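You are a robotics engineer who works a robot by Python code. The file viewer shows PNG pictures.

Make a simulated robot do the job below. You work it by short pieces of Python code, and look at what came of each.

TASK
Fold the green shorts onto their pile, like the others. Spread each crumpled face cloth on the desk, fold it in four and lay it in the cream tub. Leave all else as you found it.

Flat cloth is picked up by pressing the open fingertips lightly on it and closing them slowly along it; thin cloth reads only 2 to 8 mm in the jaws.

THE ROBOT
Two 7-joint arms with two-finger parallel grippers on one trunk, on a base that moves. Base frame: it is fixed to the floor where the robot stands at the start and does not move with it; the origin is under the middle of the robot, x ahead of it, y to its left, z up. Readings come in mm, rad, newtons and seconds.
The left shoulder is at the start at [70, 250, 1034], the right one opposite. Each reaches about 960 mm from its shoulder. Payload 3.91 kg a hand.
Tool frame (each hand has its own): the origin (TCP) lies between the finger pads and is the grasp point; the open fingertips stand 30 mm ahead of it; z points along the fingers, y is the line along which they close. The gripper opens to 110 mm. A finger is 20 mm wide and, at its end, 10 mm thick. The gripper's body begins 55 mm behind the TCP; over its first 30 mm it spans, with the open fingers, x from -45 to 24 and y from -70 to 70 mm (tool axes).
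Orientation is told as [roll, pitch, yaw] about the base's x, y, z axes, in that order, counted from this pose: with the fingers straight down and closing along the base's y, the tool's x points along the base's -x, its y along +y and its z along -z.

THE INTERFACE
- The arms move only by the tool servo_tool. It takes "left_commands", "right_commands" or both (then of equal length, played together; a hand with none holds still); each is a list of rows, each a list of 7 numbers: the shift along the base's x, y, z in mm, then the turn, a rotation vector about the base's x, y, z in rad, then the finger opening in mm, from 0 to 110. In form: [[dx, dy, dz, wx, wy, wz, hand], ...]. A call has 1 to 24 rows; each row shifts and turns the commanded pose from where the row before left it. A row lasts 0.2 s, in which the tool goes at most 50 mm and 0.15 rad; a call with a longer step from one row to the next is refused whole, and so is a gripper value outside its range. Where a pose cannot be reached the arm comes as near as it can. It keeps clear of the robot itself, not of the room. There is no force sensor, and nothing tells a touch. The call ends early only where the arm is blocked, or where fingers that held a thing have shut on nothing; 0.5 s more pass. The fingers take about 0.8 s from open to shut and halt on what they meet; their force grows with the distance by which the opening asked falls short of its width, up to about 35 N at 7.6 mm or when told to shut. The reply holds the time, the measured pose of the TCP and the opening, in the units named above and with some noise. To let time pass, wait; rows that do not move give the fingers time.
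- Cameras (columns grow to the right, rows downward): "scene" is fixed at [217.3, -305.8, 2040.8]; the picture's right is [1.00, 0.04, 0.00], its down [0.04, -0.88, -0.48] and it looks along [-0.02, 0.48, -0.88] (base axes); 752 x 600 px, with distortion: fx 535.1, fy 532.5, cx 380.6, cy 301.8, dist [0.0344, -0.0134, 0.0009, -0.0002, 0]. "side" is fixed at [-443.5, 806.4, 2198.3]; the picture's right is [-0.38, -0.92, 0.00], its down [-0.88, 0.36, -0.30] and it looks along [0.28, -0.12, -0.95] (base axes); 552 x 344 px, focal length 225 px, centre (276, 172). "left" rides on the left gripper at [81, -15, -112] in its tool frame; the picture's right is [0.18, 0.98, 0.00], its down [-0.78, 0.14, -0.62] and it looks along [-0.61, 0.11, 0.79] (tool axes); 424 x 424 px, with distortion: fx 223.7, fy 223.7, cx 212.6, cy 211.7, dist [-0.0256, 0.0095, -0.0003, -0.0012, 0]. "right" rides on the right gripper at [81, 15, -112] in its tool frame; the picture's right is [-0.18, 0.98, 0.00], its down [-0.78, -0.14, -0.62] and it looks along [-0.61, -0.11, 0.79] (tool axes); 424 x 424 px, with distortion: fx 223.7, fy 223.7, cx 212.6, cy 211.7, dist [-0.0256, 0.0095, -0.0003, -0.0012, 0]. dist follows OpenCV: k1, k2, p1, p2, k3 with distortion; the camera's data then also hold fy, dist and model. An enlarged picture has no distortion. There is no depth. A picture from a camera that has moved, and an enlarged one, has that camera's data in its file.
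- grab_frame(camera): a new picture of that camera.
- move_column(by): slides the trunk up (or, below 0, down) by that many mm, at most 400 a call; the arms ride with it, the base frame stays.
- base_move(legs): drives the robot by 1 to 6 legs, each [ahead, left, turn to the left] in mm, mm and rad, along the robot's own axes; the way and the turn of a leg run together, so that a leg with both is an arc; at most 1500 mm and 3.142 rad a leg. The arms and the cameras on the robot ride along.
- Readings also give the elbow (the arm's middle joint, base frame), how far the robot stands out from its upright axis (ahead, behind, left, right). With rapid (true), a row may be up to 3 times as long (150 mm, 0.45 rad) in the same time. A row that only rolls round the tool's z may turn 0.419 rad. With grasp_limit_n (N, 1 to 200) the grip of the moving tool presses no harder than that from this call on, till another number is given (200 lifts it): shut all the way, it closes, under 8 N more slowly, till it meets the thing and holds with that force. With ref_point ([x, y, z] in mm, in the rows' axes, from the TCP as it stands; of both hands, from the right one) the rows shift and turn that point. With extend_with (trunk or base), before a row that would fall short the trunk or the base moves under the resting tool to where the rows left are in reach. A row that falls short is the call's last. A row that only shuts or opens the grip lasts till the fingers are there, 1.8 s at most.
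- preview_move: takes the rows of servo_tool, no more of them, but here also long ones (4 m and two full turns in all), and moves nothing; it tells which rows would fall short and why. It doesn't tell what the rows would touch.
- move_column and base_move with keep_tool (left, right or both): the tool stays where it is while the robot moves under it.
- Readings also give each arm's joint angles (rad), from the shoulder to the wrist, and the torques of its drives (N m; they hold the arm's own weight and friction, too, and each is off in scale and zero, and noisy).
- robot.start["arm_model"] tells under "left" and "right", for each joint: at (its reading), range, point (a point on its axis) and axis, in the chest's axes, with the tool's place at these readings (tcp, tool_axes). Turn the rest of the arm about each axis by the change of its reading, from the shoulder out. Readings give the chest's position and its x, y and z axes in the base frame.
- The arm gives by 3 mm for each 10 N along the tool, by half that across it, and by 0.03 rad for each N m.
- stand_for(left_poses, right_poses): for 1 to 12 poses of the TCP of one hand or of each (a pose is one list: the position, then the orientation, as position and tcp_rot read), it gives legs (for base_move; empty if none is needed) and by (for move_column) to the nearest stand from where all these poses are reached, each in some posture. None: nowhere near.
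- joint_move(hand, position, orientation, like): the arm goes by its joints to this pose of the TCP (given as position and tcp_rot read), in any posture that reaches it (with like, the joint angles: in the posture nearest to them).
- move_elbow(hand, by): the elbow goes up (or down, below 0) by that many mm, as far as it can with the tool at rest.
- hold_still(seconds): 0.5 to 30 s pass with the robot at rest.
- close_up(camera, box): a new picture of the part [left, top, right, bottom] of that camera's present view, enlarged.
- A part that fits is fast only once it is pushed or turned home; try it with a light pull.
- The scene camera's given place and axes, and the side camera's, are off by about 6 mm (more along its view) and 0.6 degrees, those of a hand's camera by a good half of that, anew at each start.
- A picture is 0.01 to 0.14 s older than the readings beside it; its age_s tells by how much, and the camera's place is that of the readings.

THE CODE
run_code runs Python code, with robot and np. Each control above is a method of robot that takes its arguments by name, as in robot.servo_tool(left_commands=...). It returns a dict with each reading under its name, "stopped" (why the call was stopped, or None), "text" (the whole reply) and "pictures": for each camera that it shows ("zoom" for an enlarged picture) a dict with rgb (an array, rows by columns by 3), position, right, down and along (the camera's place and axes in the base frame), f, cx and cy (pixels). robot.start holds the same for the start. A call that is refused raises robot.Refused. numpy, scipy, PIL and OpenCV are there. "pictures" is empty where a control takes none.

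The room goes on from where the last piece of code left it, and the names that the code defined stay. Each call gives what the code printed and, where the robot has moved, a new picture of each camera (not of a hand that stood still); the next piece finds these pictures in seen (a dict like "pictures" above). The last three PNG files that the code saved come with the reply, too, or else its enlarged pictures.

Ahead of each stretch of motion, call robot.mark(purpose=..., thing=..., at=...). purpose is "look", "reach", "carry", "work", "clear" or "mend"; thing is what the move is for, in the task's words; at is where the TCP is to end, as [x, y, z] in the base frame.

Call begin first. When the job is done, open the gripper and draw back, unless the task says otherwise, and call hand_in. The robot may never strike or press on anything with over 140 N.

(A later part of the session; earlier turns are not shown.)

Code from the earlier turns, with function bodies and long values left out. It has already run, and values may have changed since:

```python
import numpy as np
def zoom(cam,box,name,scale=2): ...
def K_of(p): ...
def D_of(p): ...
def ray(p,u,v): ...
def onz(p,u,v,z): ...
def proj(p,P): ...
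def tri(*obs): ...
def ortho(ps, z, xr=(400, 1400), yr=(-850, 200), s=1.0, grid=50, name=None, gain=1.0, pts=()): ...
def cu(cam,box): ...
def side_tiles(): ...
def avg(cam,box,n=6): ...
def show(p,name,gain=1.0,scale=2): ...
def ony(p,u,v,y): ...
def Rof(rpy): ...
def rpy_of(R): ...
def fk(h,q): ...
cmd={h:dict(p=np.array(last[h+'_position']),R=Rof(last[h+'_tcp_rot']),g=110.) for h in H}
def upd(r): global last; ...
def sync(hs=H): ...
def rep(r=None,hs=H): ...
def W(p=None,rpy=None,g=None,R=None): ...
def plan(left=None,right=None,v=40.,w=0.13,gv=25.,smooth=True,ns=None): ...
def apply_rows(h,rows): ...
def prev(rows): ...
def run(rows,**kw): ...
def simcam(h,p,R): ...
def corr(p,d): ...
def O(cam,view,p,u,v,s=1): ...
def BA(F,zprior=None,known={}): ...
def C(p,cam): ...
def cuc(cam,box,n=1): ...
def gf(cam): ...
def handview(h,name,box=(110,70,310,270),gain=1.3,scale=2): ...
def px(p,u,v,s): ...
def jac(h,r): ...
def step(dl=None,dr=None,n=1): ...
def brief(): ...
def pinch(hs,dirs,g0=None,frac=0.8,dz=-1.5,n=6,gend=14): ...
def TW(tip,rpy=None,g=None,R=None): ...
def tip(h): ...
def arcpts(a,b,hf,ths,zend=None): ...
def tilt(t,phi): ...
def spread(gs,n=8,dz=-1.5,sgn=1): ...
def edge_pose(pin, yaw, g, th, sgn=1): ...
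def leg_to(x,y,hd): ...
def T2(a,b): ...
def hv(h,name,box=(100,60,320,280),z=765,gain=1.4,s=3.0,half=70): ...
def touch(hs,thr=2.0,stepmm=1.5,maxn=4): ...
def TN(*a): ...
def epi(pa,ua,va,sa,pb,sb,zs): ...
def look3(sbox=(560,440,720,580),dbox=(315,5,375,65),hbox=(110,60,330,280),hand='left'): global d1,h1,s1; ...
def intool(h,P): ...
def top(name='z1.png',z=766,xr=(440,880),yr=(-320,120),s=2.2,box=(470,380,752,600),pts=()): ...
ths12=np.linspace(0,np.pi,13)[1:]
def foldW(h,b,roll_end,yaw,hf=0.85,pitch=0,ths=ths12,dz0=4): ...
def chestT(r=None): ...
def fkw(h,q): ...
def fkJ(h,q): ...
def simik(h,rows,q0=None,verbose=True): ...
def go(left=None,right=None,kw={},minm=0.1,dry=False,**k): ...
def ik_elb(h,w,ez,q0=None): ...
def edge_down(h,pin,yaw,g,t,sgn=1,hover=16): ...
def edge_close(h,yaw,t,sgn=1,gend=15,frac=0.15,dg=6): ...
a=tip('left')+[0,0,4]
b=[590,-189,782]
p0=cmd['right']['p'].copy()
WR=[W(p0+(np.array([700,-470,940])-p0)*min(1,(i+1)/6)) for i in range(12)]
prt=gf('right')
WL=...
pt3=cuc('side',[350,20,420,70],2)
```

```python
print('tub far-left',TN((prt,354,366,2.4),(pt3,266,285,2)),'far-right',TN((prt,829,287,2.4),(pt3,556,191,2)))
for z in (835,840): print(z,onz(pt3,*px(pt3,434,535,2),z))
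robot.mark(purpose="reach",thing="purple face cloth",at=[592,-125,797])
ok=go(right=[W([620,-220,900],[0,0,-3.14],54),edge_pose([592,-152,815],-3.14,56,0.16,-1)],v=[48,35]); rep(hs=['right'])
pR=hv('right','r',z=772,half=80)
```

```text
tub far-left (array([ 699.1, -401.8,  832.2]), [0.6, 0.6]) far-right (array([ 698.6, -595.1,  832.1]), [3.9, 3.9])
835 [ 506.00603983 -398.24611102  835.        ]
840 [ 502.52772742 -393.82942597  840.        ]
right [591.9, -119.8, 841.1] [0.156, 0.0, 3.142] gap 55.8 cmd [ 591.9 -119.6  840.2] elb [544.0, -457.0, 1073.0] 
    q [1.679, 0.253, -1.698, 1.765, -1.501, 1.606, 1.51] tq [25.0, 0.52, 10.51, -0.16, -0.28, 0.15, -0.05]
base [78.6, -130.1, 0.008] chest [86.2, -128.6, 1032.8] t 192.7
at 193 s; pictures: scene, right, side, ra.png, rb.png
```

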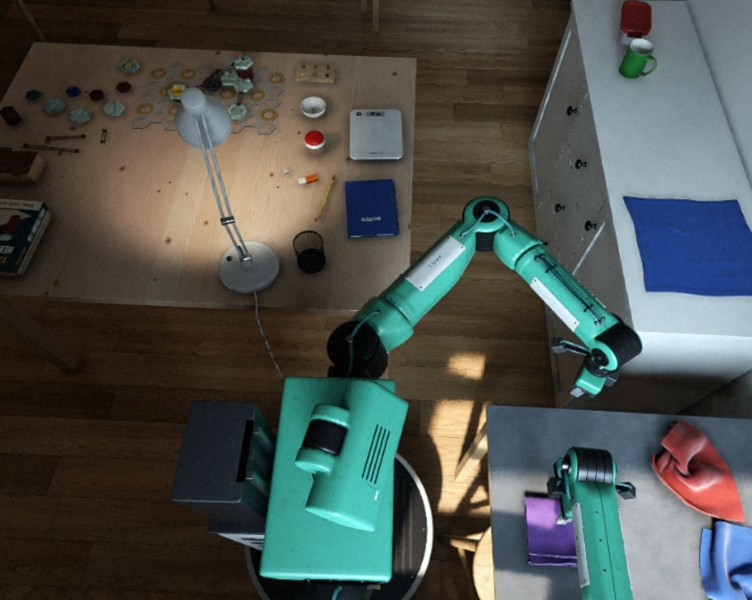

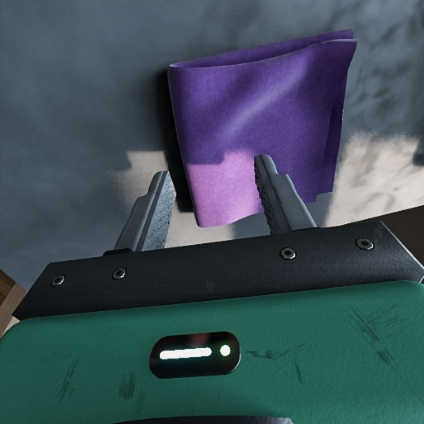

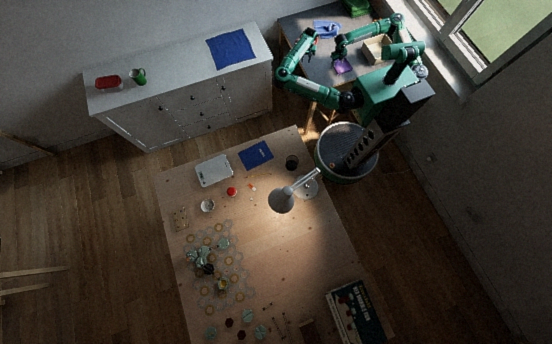

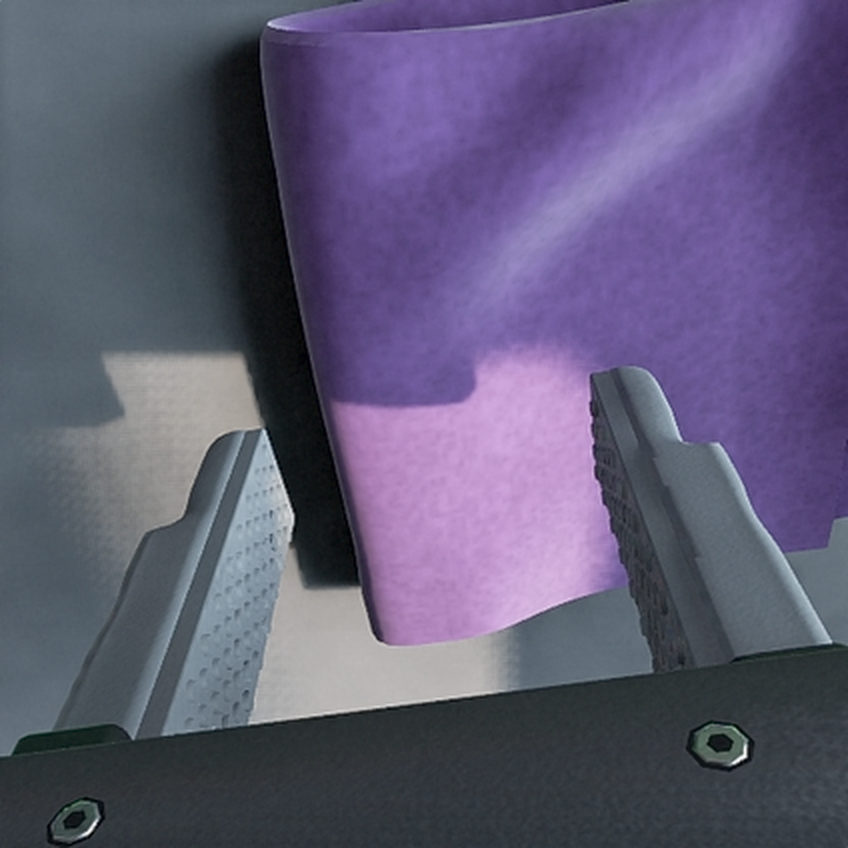

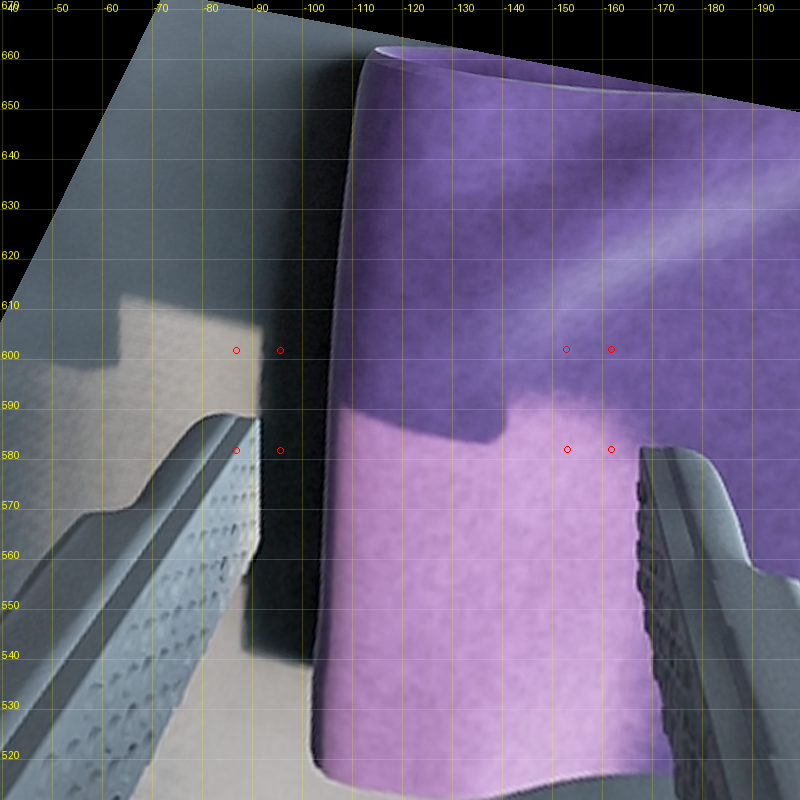

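```python
edge_down('right',[590,-152,771.5],-3.14,52,9.5,sgn=-1); touch(['right'],thr=1.7,maxn=2,stepmm=1.2)
edge_close('right',-3.14,9.5,sgn=-1,gend=20,frac=0.1); brief()
a1=handview('right','z1.png',(90,20,330,260),1.5,2)
```

```text
left [649.6, 130.4, 908.9] dz -1.1 gap 37.2 tq [23.46, -3.31, 8.35, -0.93] | right [590.2, -121.1, 799.7] dz 2.8 gap 51.8 tq [22.4, -0.05, 8.05, 0.47]
left [649.6, 130.4, 908.9] dz -1.1 gap 37.2 tq [24.7, -2.31, 7.97, -0.4] | right [590.4, -128.0, 800.5] dz 4.4 gap 10.8 tq [21.42, 1.74, 7.13, 0.03]
at 196 s; pictures: scene, right, side, z1.png
```

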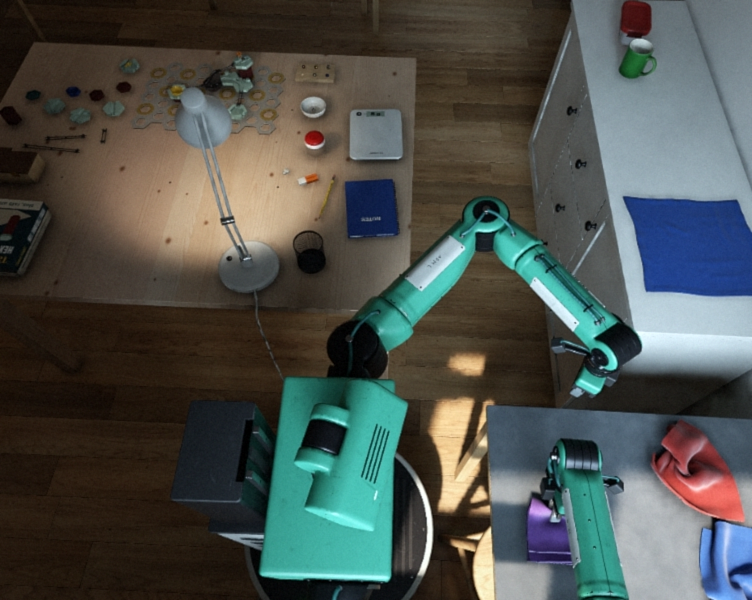

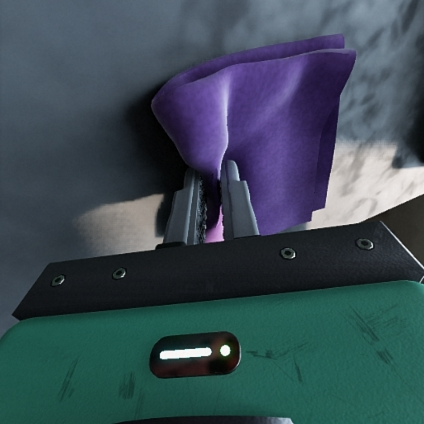

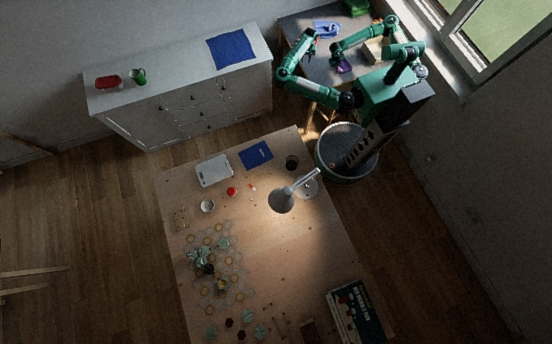

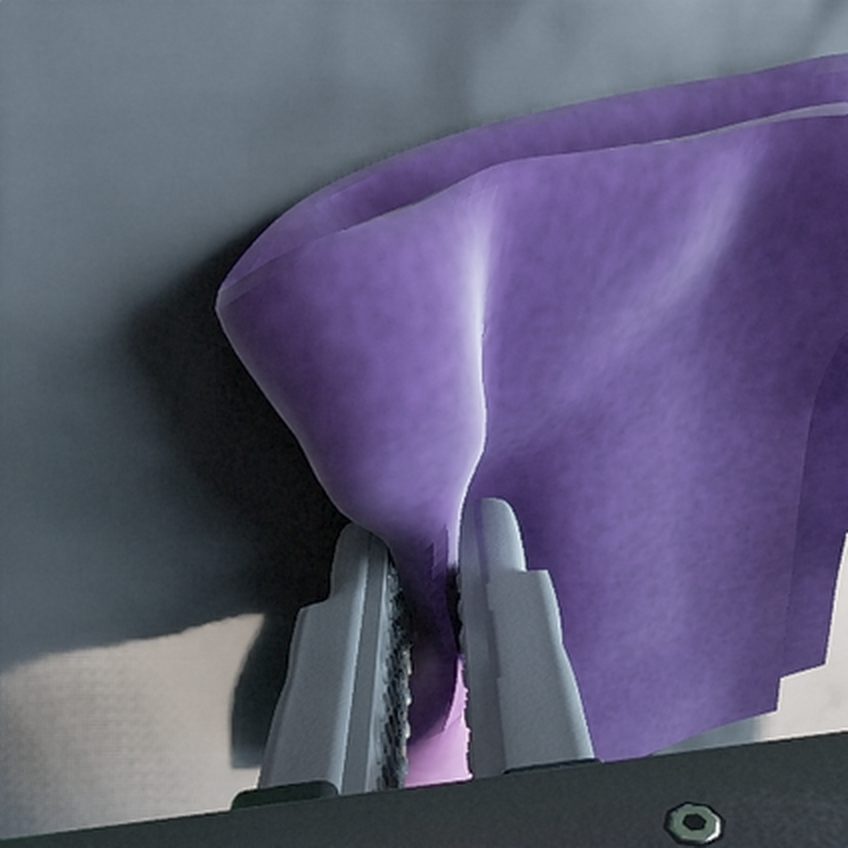

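```python
import inspect
rep()
p=gf('scene'); show(p,'s0.png')
```

```text
left [649.6, 130.4, 908.9] [0.005, 0.002, -0.495] gap 37.2 cmd [650. 130. 910.] elb [414.0, 417.0, 1088.0] 
    q [1.78, 0.874, -1.667, 1.836, 1.71, -1.602, 0.454] tq [24.7, -2.31, 7.97, -0.4, -0.17, 0.08, -0.03]
right [590.4, -128.0, 800.5] [0.364, 0.004, -3.134] gap 10.8 cmd [ 590.  -128.9  796.1] elb [550.9, -422.1, 1063.1] 
    q [1.656, 0.162, -1.805, 1.7, -1.536, 1.703, 1.525] tq [21.42, 1.74, 7.13, 0.03, -0.31, 0.12, -0.01]
base [78.6, -130.1, 0.008] chest [85.5, -127.9, 1033.0] t 196.4
at 196 s; pictures: s0.png
```

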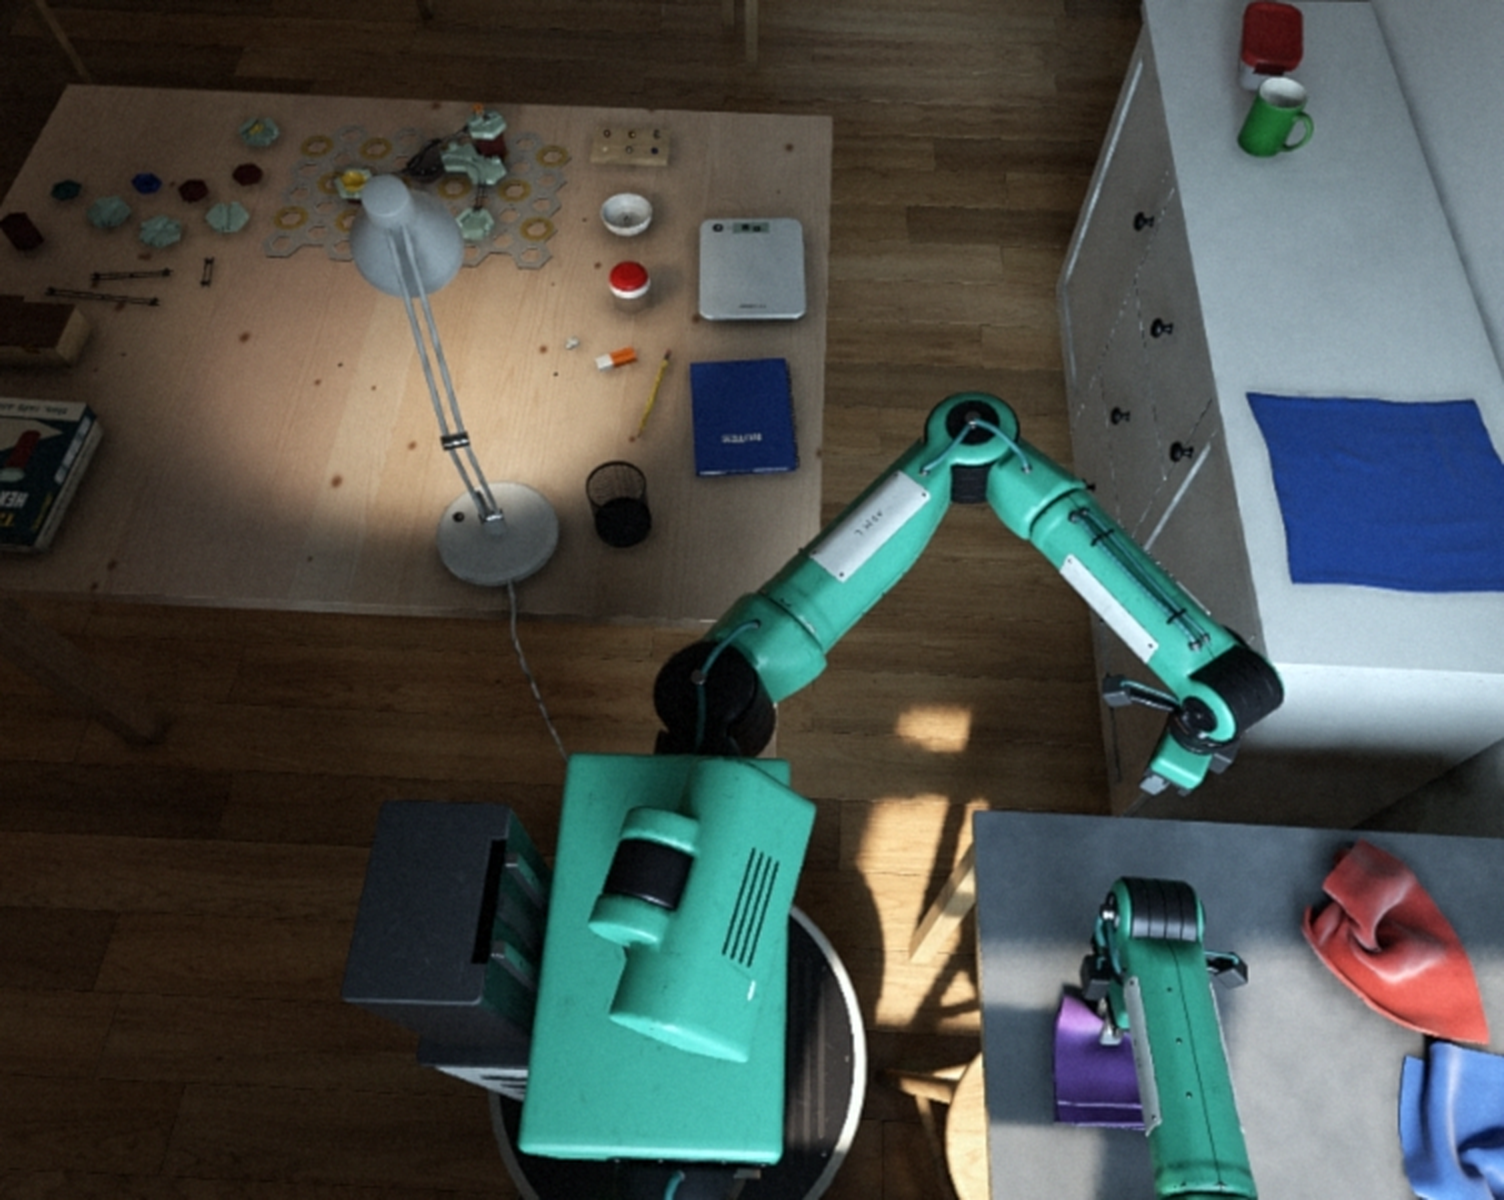

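```python
p=cuc('side',[300,0,430,85]); show(p,'s1.png',1.3,2)
p=gf('right'); show(p,'s2.png',1.4,2)
```

```text
at 196 s; pictures: s1.png, s2.png
```

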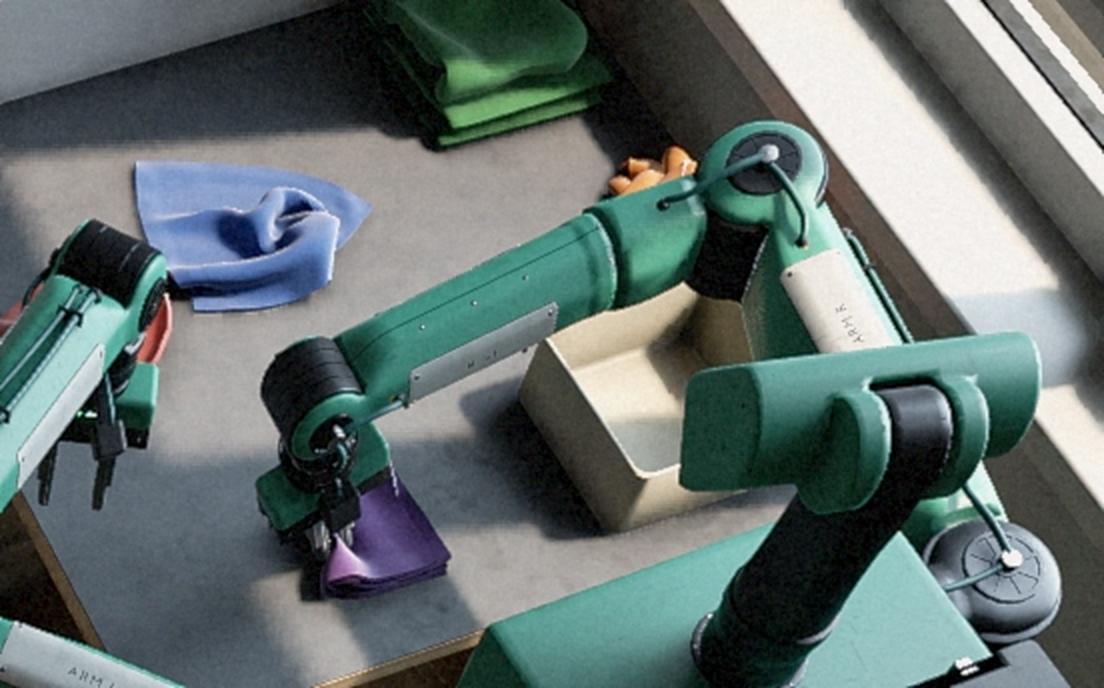

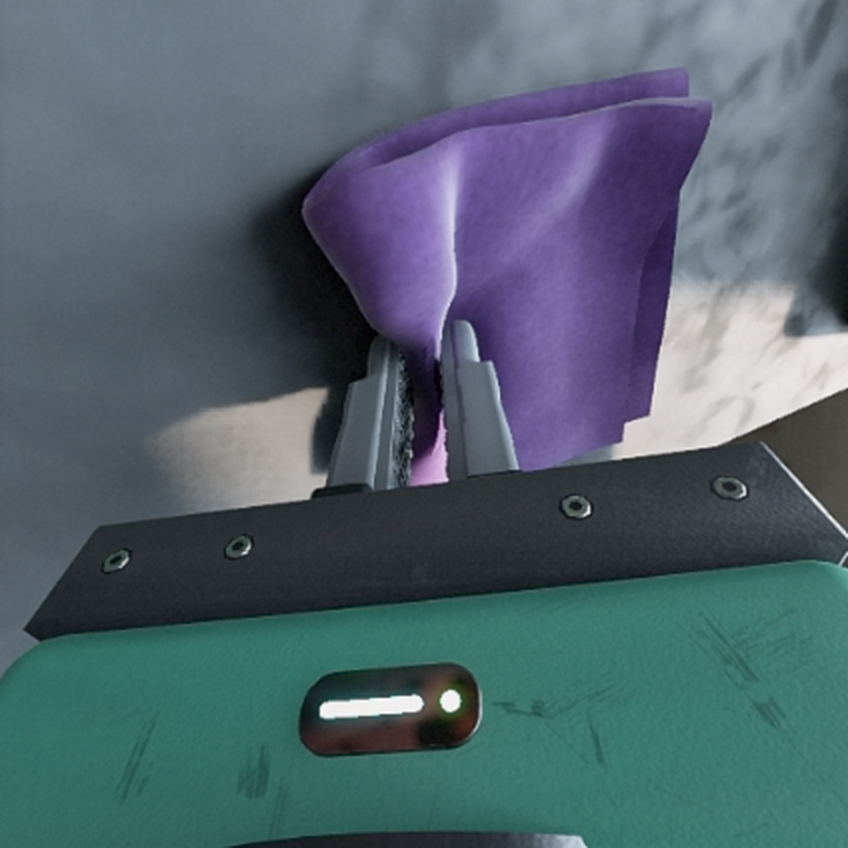

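```python
robot.mark(purpose="carry",thing="purple face cloth",at=[604,-520,955])
print(tip('right'))
ok=go(right=[TW([591,-150,820],[0.25,0,-3.14]),TW([596,-215,905],[0.1,0,-3.14]),TW([602,-360,950],[0,0,-3.14]),TW([604,-505,935],[0,0,-3.14])],v=[25,35,40,35])
rep()
p=cuc('side',[330,5,430,75]); show(p,'s1.png',1.5,2)
p=gf('right'); show(p,'s2.png',1.4,2)
p=gf('left'); show(p,'s3.png',1.4,2)
```

```text
[ 589.98006189 -139.48121362  767.98148148]
left [649.8, 128.9, 909.0] [0.007, 0.002, -0.496] gap 37.2 cmd [650. 130. 910.] elb [413.9, 417.0, 1089.0] 
    q [1.778, 0.876, -1.669, 1.836, 1.707, -1.599, 0.454] tq [24.55, -2.65, 8.2, -0.55, -0.13, 0.02, -0.02]
right [603.7, -505.1, 965.6] [0.002, 0.002, -3.14] gap 9.2 cmd [ 604. -505.  965.] elb [325.0, -739.1, 1075.1] 
    q [1.796, 1.173, -1.515, 1.908, -1.405, 1.787, 0.759] tq [16.74, -3.88, 10.51, -0.68, -0.2, -0.06, -0.01]
base [78.6, -130.1, 0.008] chest [85.7, -130.0, 1034.4] t 200.7
at 203 s; pictures: scene, right, side, s1.png, s2.png, s3.png
```

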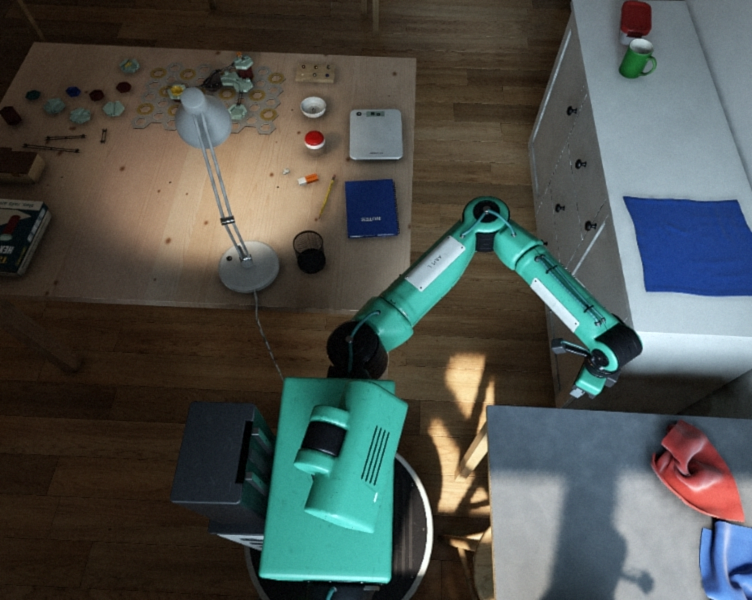

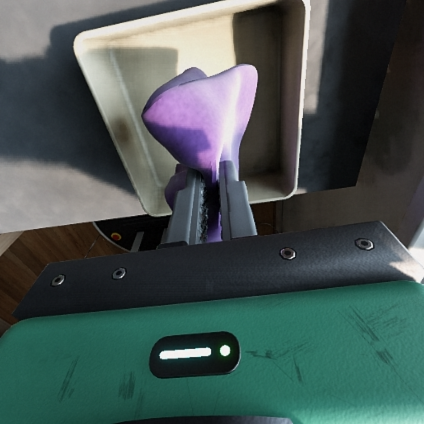

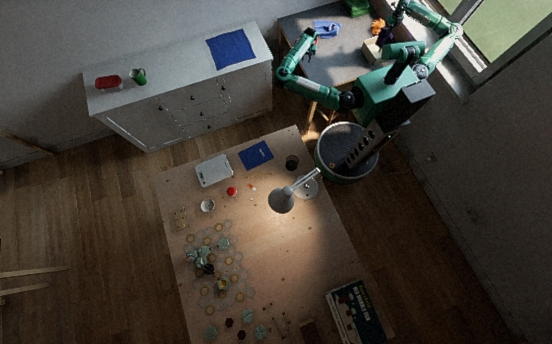

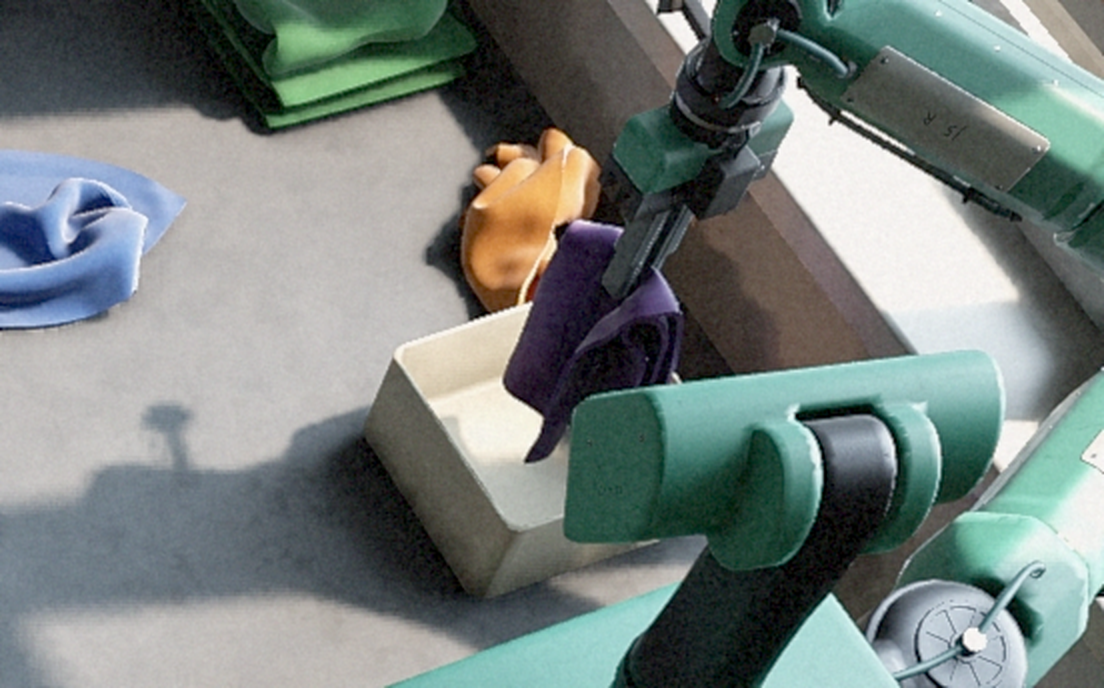

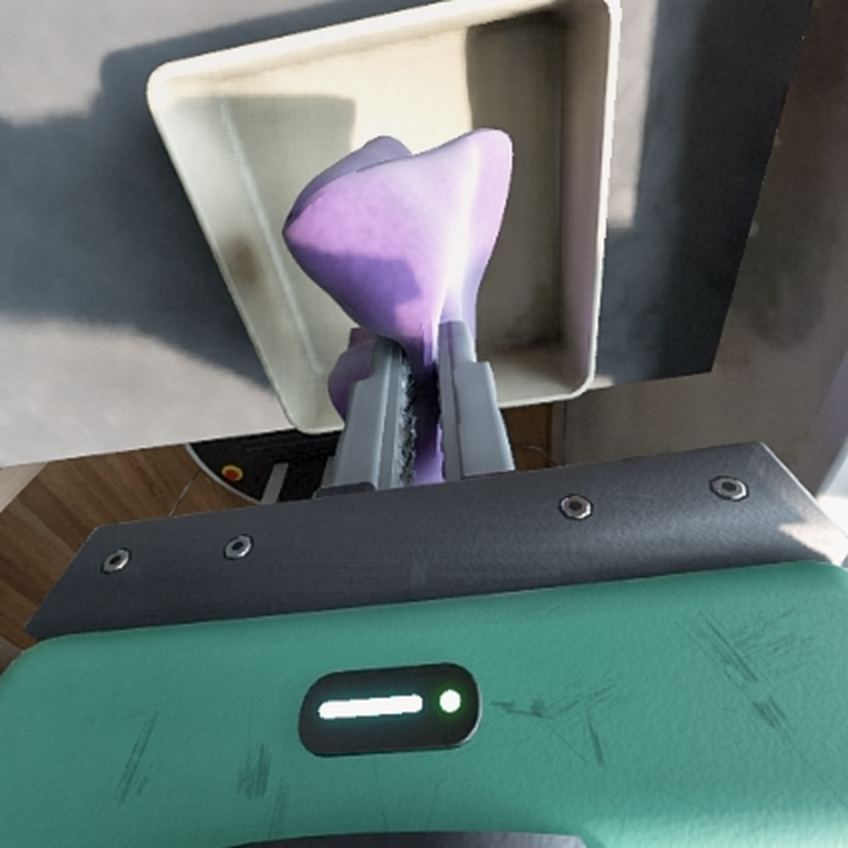

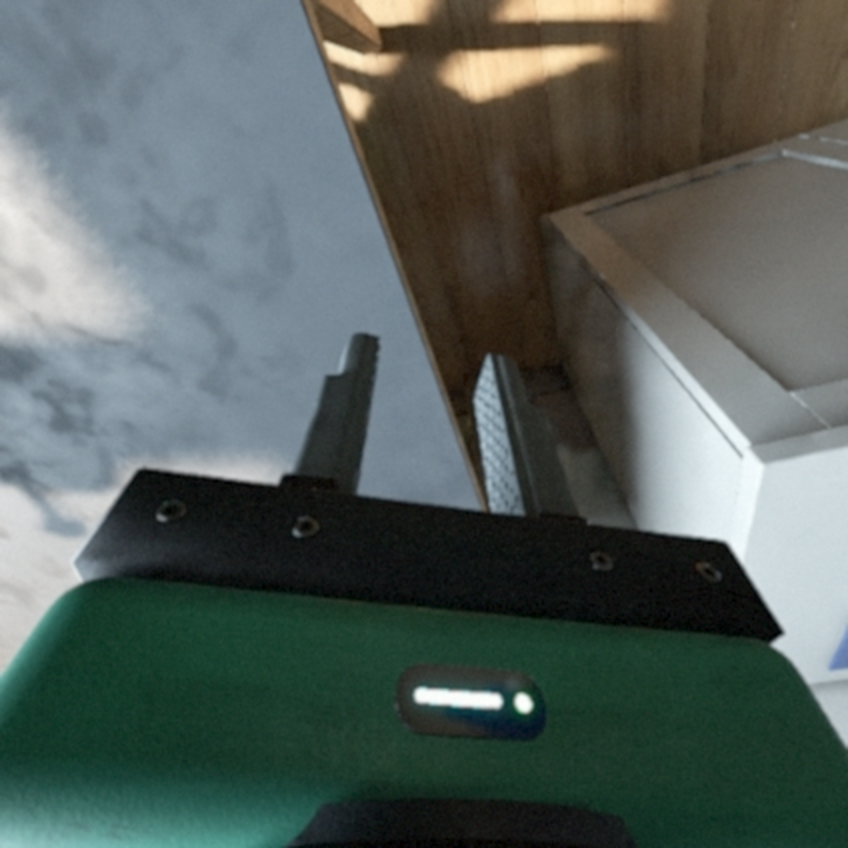

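```python
pr=gf('right')
ortho([pr],766,xr=(470,740),yr=(-630,-360),s=3,grid=20,name='s1.png',gain=1.2)
ortho([pr],832,xr=(470,740),yr=(-630,-360),s=3,grid=20,name='s2.png',gain=1.2)
d=cuc('side',[365,15,405,60],3); show(d,'s3.png',2.0,2)
print(d['rgb'].shape)
for z in (935,900,870,850,830,810):
    print(z,[np.round(np.array(proj(d,[x,-505,z]))*2).ravel() for x in (540,604,668)])
```

```text
(344, 552, 3)
935 [array([671., 384.]), array([602., 288.]), array([533., 194.])]
900 [array([636., 446.]), array([568., 352.]), array([501., 259.])]
870 [array([606., 498.]), array([540., 404.]), array([474., 313.])]
850 [array([587., 531.]), array([521., 438.]), array([457., 347.])]
830 [array([568., 564.]), array([504., 472.]), array([440., 381.])]
810 [array([550., 596.]), array([486., 504.]), array([424., 415.])]
at 203 s; pictures: s1.png, s2.png, s3.png
```

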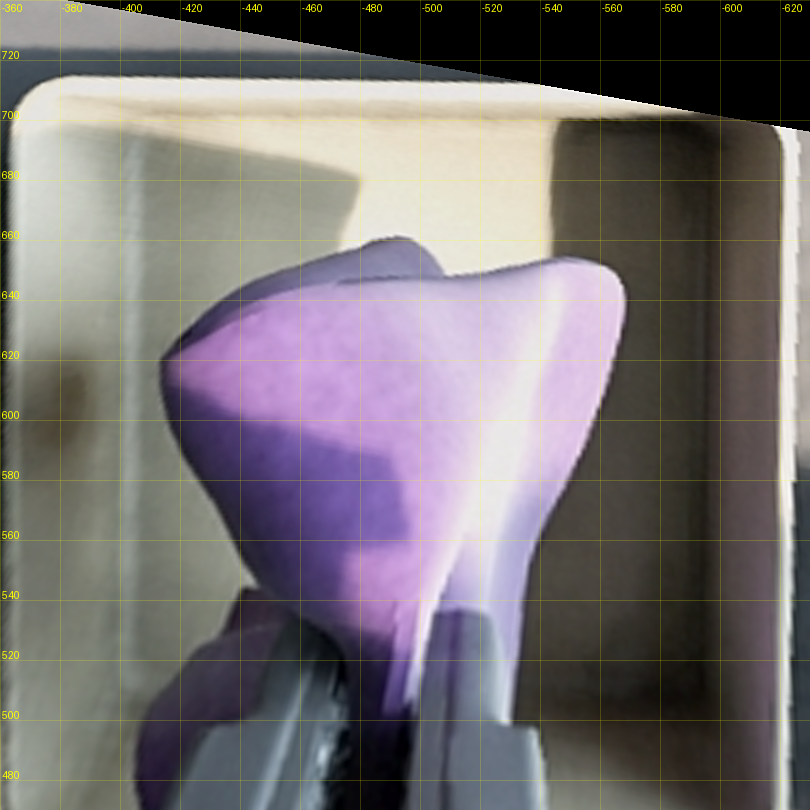

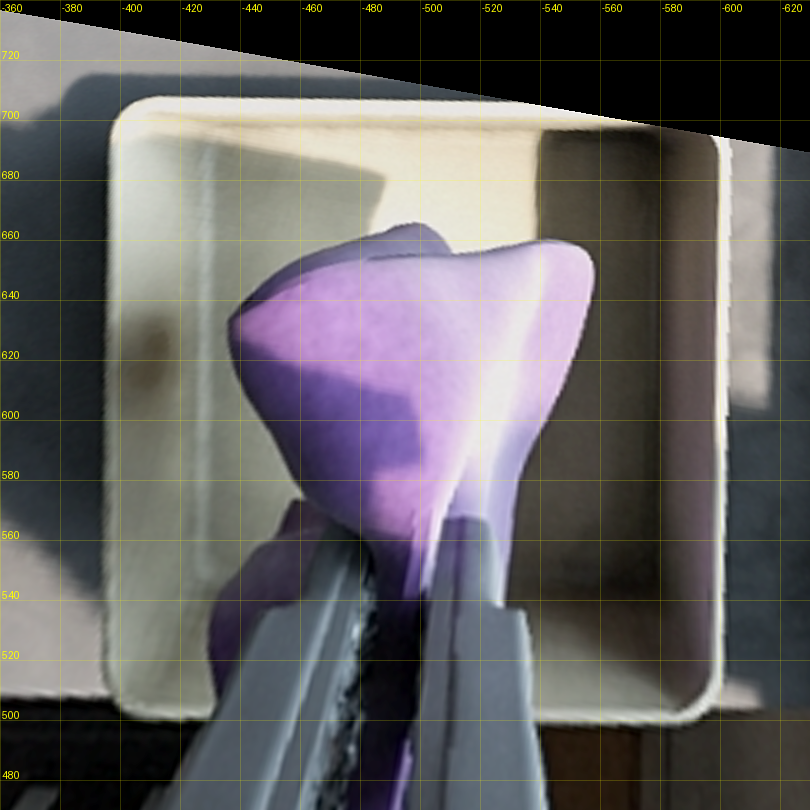

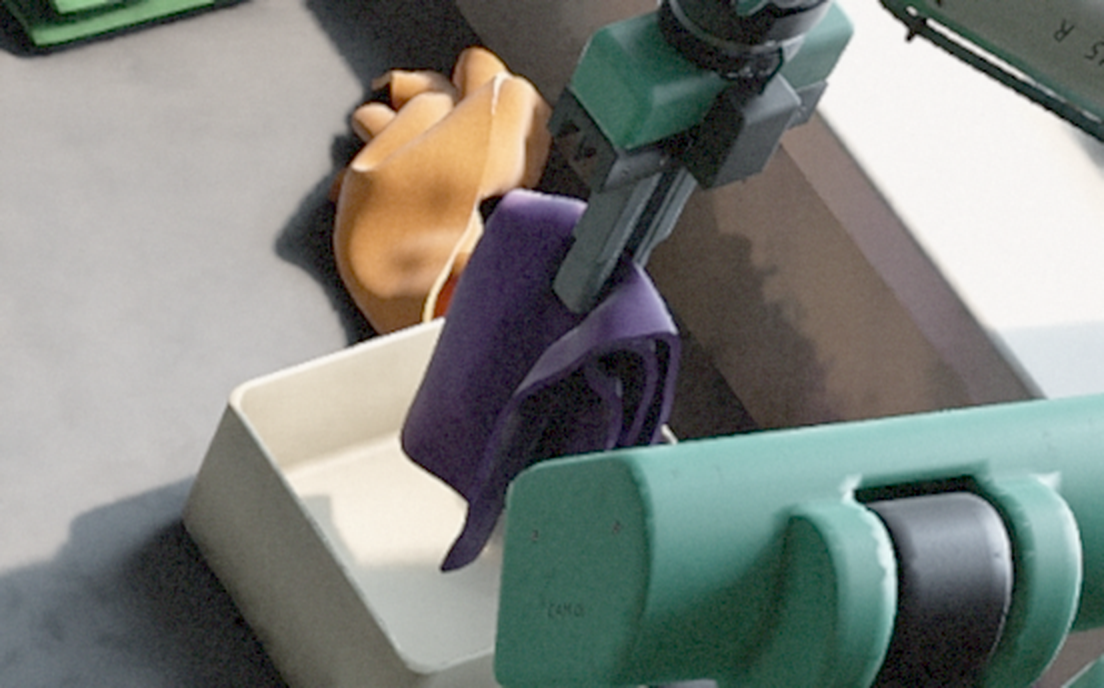

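```python
h1=cuc('right',[120,40,290,250],2); show(h1,'s1.png',2.0,2)
l1=gf('left')
for z in (880,860,840,820):
    P=onz(d,*px(d,445,568,2),z) if True else None
    print(z,np.round(P),np.round(np.array(proj(h1,P))*2).ravel())
for z in (880,860,840,820):
    P=onz(d,*px(d,403,440,2),z)
    print(z,np.round(P),np.round(np.array(proj(h1,P))*2).ravel())
```

```text
880 [ 525. -401.  880.] [147. 757.]
860 [ 539. -419.  860.] [204. 668.]
840 [ 554. -437.  840.] [259. 583.]
820 [ 569. -455.  820.] [311. 501.]
880 [ 602. -421.  880.] [107. 509.]
860 [ 618. -440.  860.] [176. 402.]
840 [ 634. -459.  840.] [243. 298.]
820 [ 650. -477.  820.] [308. 199.]
at 203 s; pictures: s1.png
```

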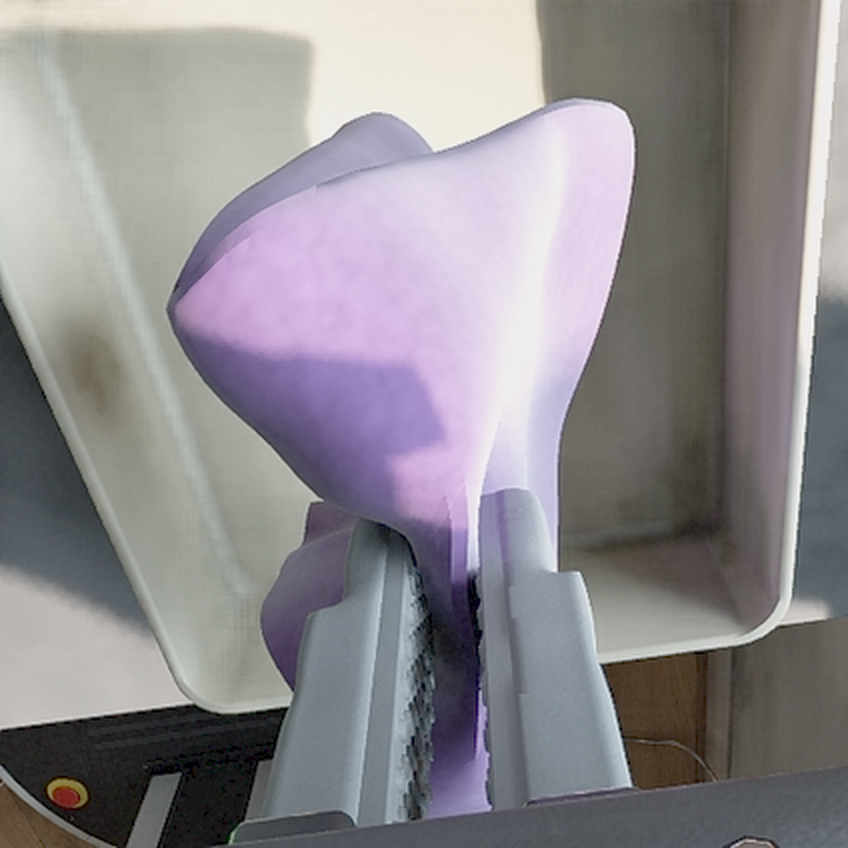

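```python
robot.mark(purpose="carry",thing="purple face cloth",at=[604,-455,810])
ok=go(right=[TW([604,-562,915],[0.45,0,-3.14]),TW([604,-572,880],[0.55,0,-3.14])],v=[25,20])
rep()
p=cuc('side',[365,15,405,60],2); show(p,'s1.png',2.0,2)
p=gf('right'); show(p,'s2.png',1.8,2)
```

```text
sim right: margins [1.16 1.41 0.85 0.54 1.   0.02 2.21] q_end [ 1.76  1.11 -1.71  1.98 -1.86  1.97  0.79] elbow_end [ 350. -726. 1069.] min y -736 min z 1069
NOT RUN: every row is in reach (limit warning)
left [649.8, 128.9, 909.0] [0.007, 0.002, -0.496] gap 37.2 cmd [650. 130. 910.] elb [413.9, 417.0, 1089.0] 
    q [1.778, 0.876, -1.669, 1.836, 1.707, -1.599, 0.454] tq [24.55, -2.65, 8.2, -0.55, -0.13, 0.02, -0.02]
right [603.7, -505.1, 965.6] [0.002, 0.002, -3.14] gap 9.2 cmd [ 604. -505.  965.] elb [325.0, -739.1, 1075.1] 
    q [1.796, 1.173, -1.515, 1.908, -1.405, 1.787, 0.759] tq [16.74, -3.88, 10.51, -0.68, -0.2, -0.06, -0.01]
base [78.6, -130.1, 0.008] chest [85.7, -130.0, 1034.4] t 200.7
at 203 s; pictures: scene, side, s1.png, s2.png
```

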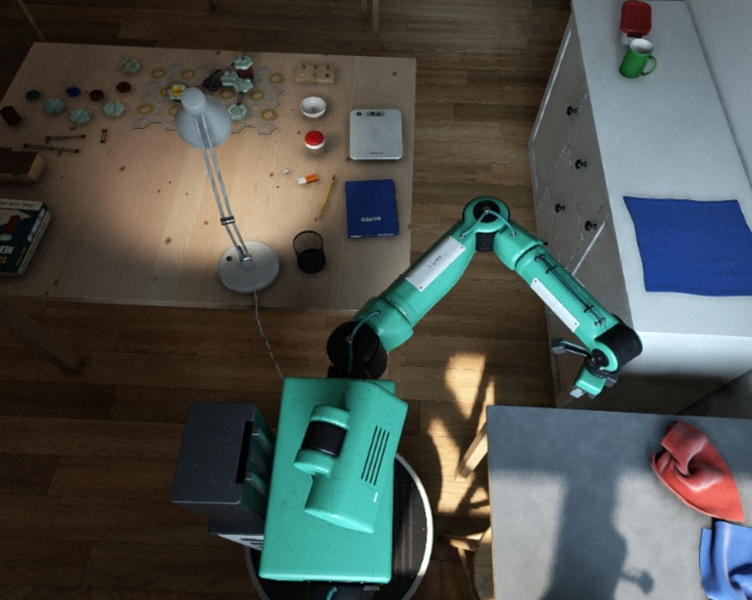

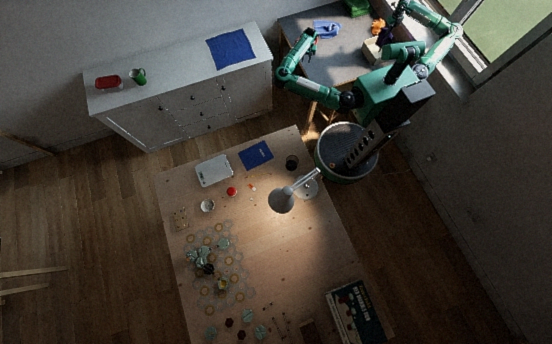

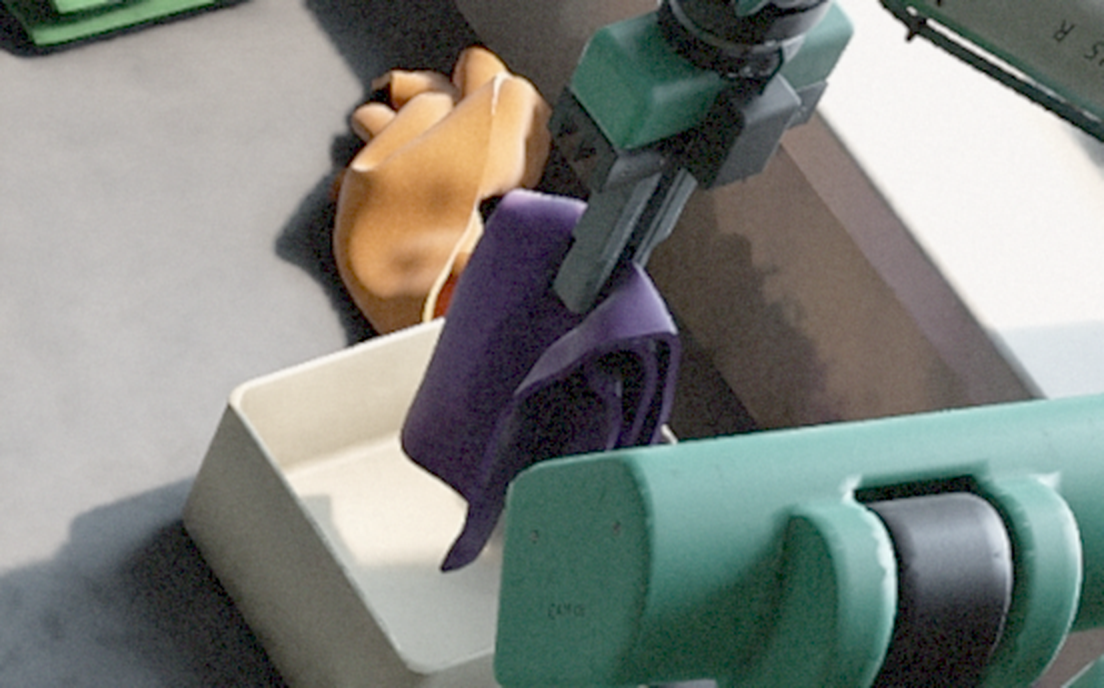

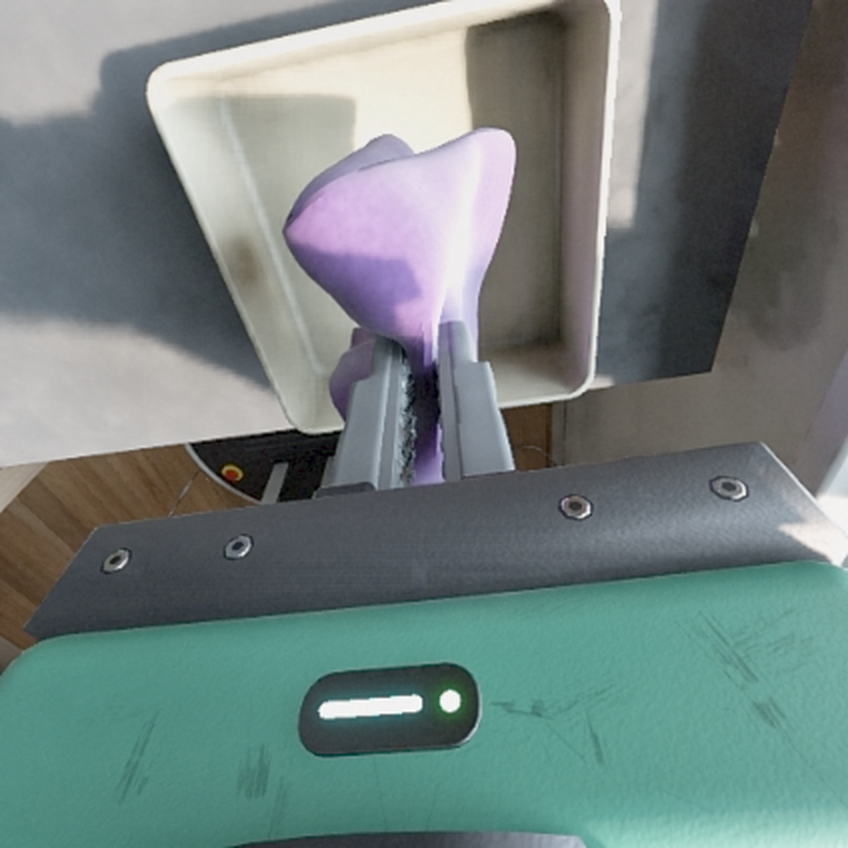

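```python
ok=go(right=[TW([604,-562,915],[0.28,0,-3.14]),TW([604,-575,882],[0.38,0,-3.14])],v=[25,20],minm=0.08)
rep()
if ok:
    p=cuc('side',[365,15,405,60],2); show(p,'s1.png',2.0,2)
    p=gf('right'); show(p,'s2.png',1.8,2)
```

```text
left [650.0, 128.8, 909.0] [0.007, 0.002, -0.496] gap 37.2 cmd [650. 130. 910.] elb [414.1, 417.0, 1088.0] 
    q [1.78, 0.876, -1.667, 1.836, 1.709, -1.6, 0.454] tq [24.71, -2.71, 8.81, 0.29, -0.2, 0.04, 0.02]
right [603.9, -564.3, 910.2] [0.376, 0.002, -3.14] gap 9.2 cmd [ 604.  -563.9  909.9] elb [322.9, -739.9, 1066.1] 
    q [1.773, 1.182, -1.665, 1.957, -1.745, 1.883, 0.73] tq [17.69, -3.17, 10.56, 0.05, -0.57, 0.31, -0.02]
base [78.7, -130.1, 0.008] chest [85.9, -130.0, 1033.4] t 203.9
at 204 s; pictures: scene, right, side, s1.png, s2.png
```

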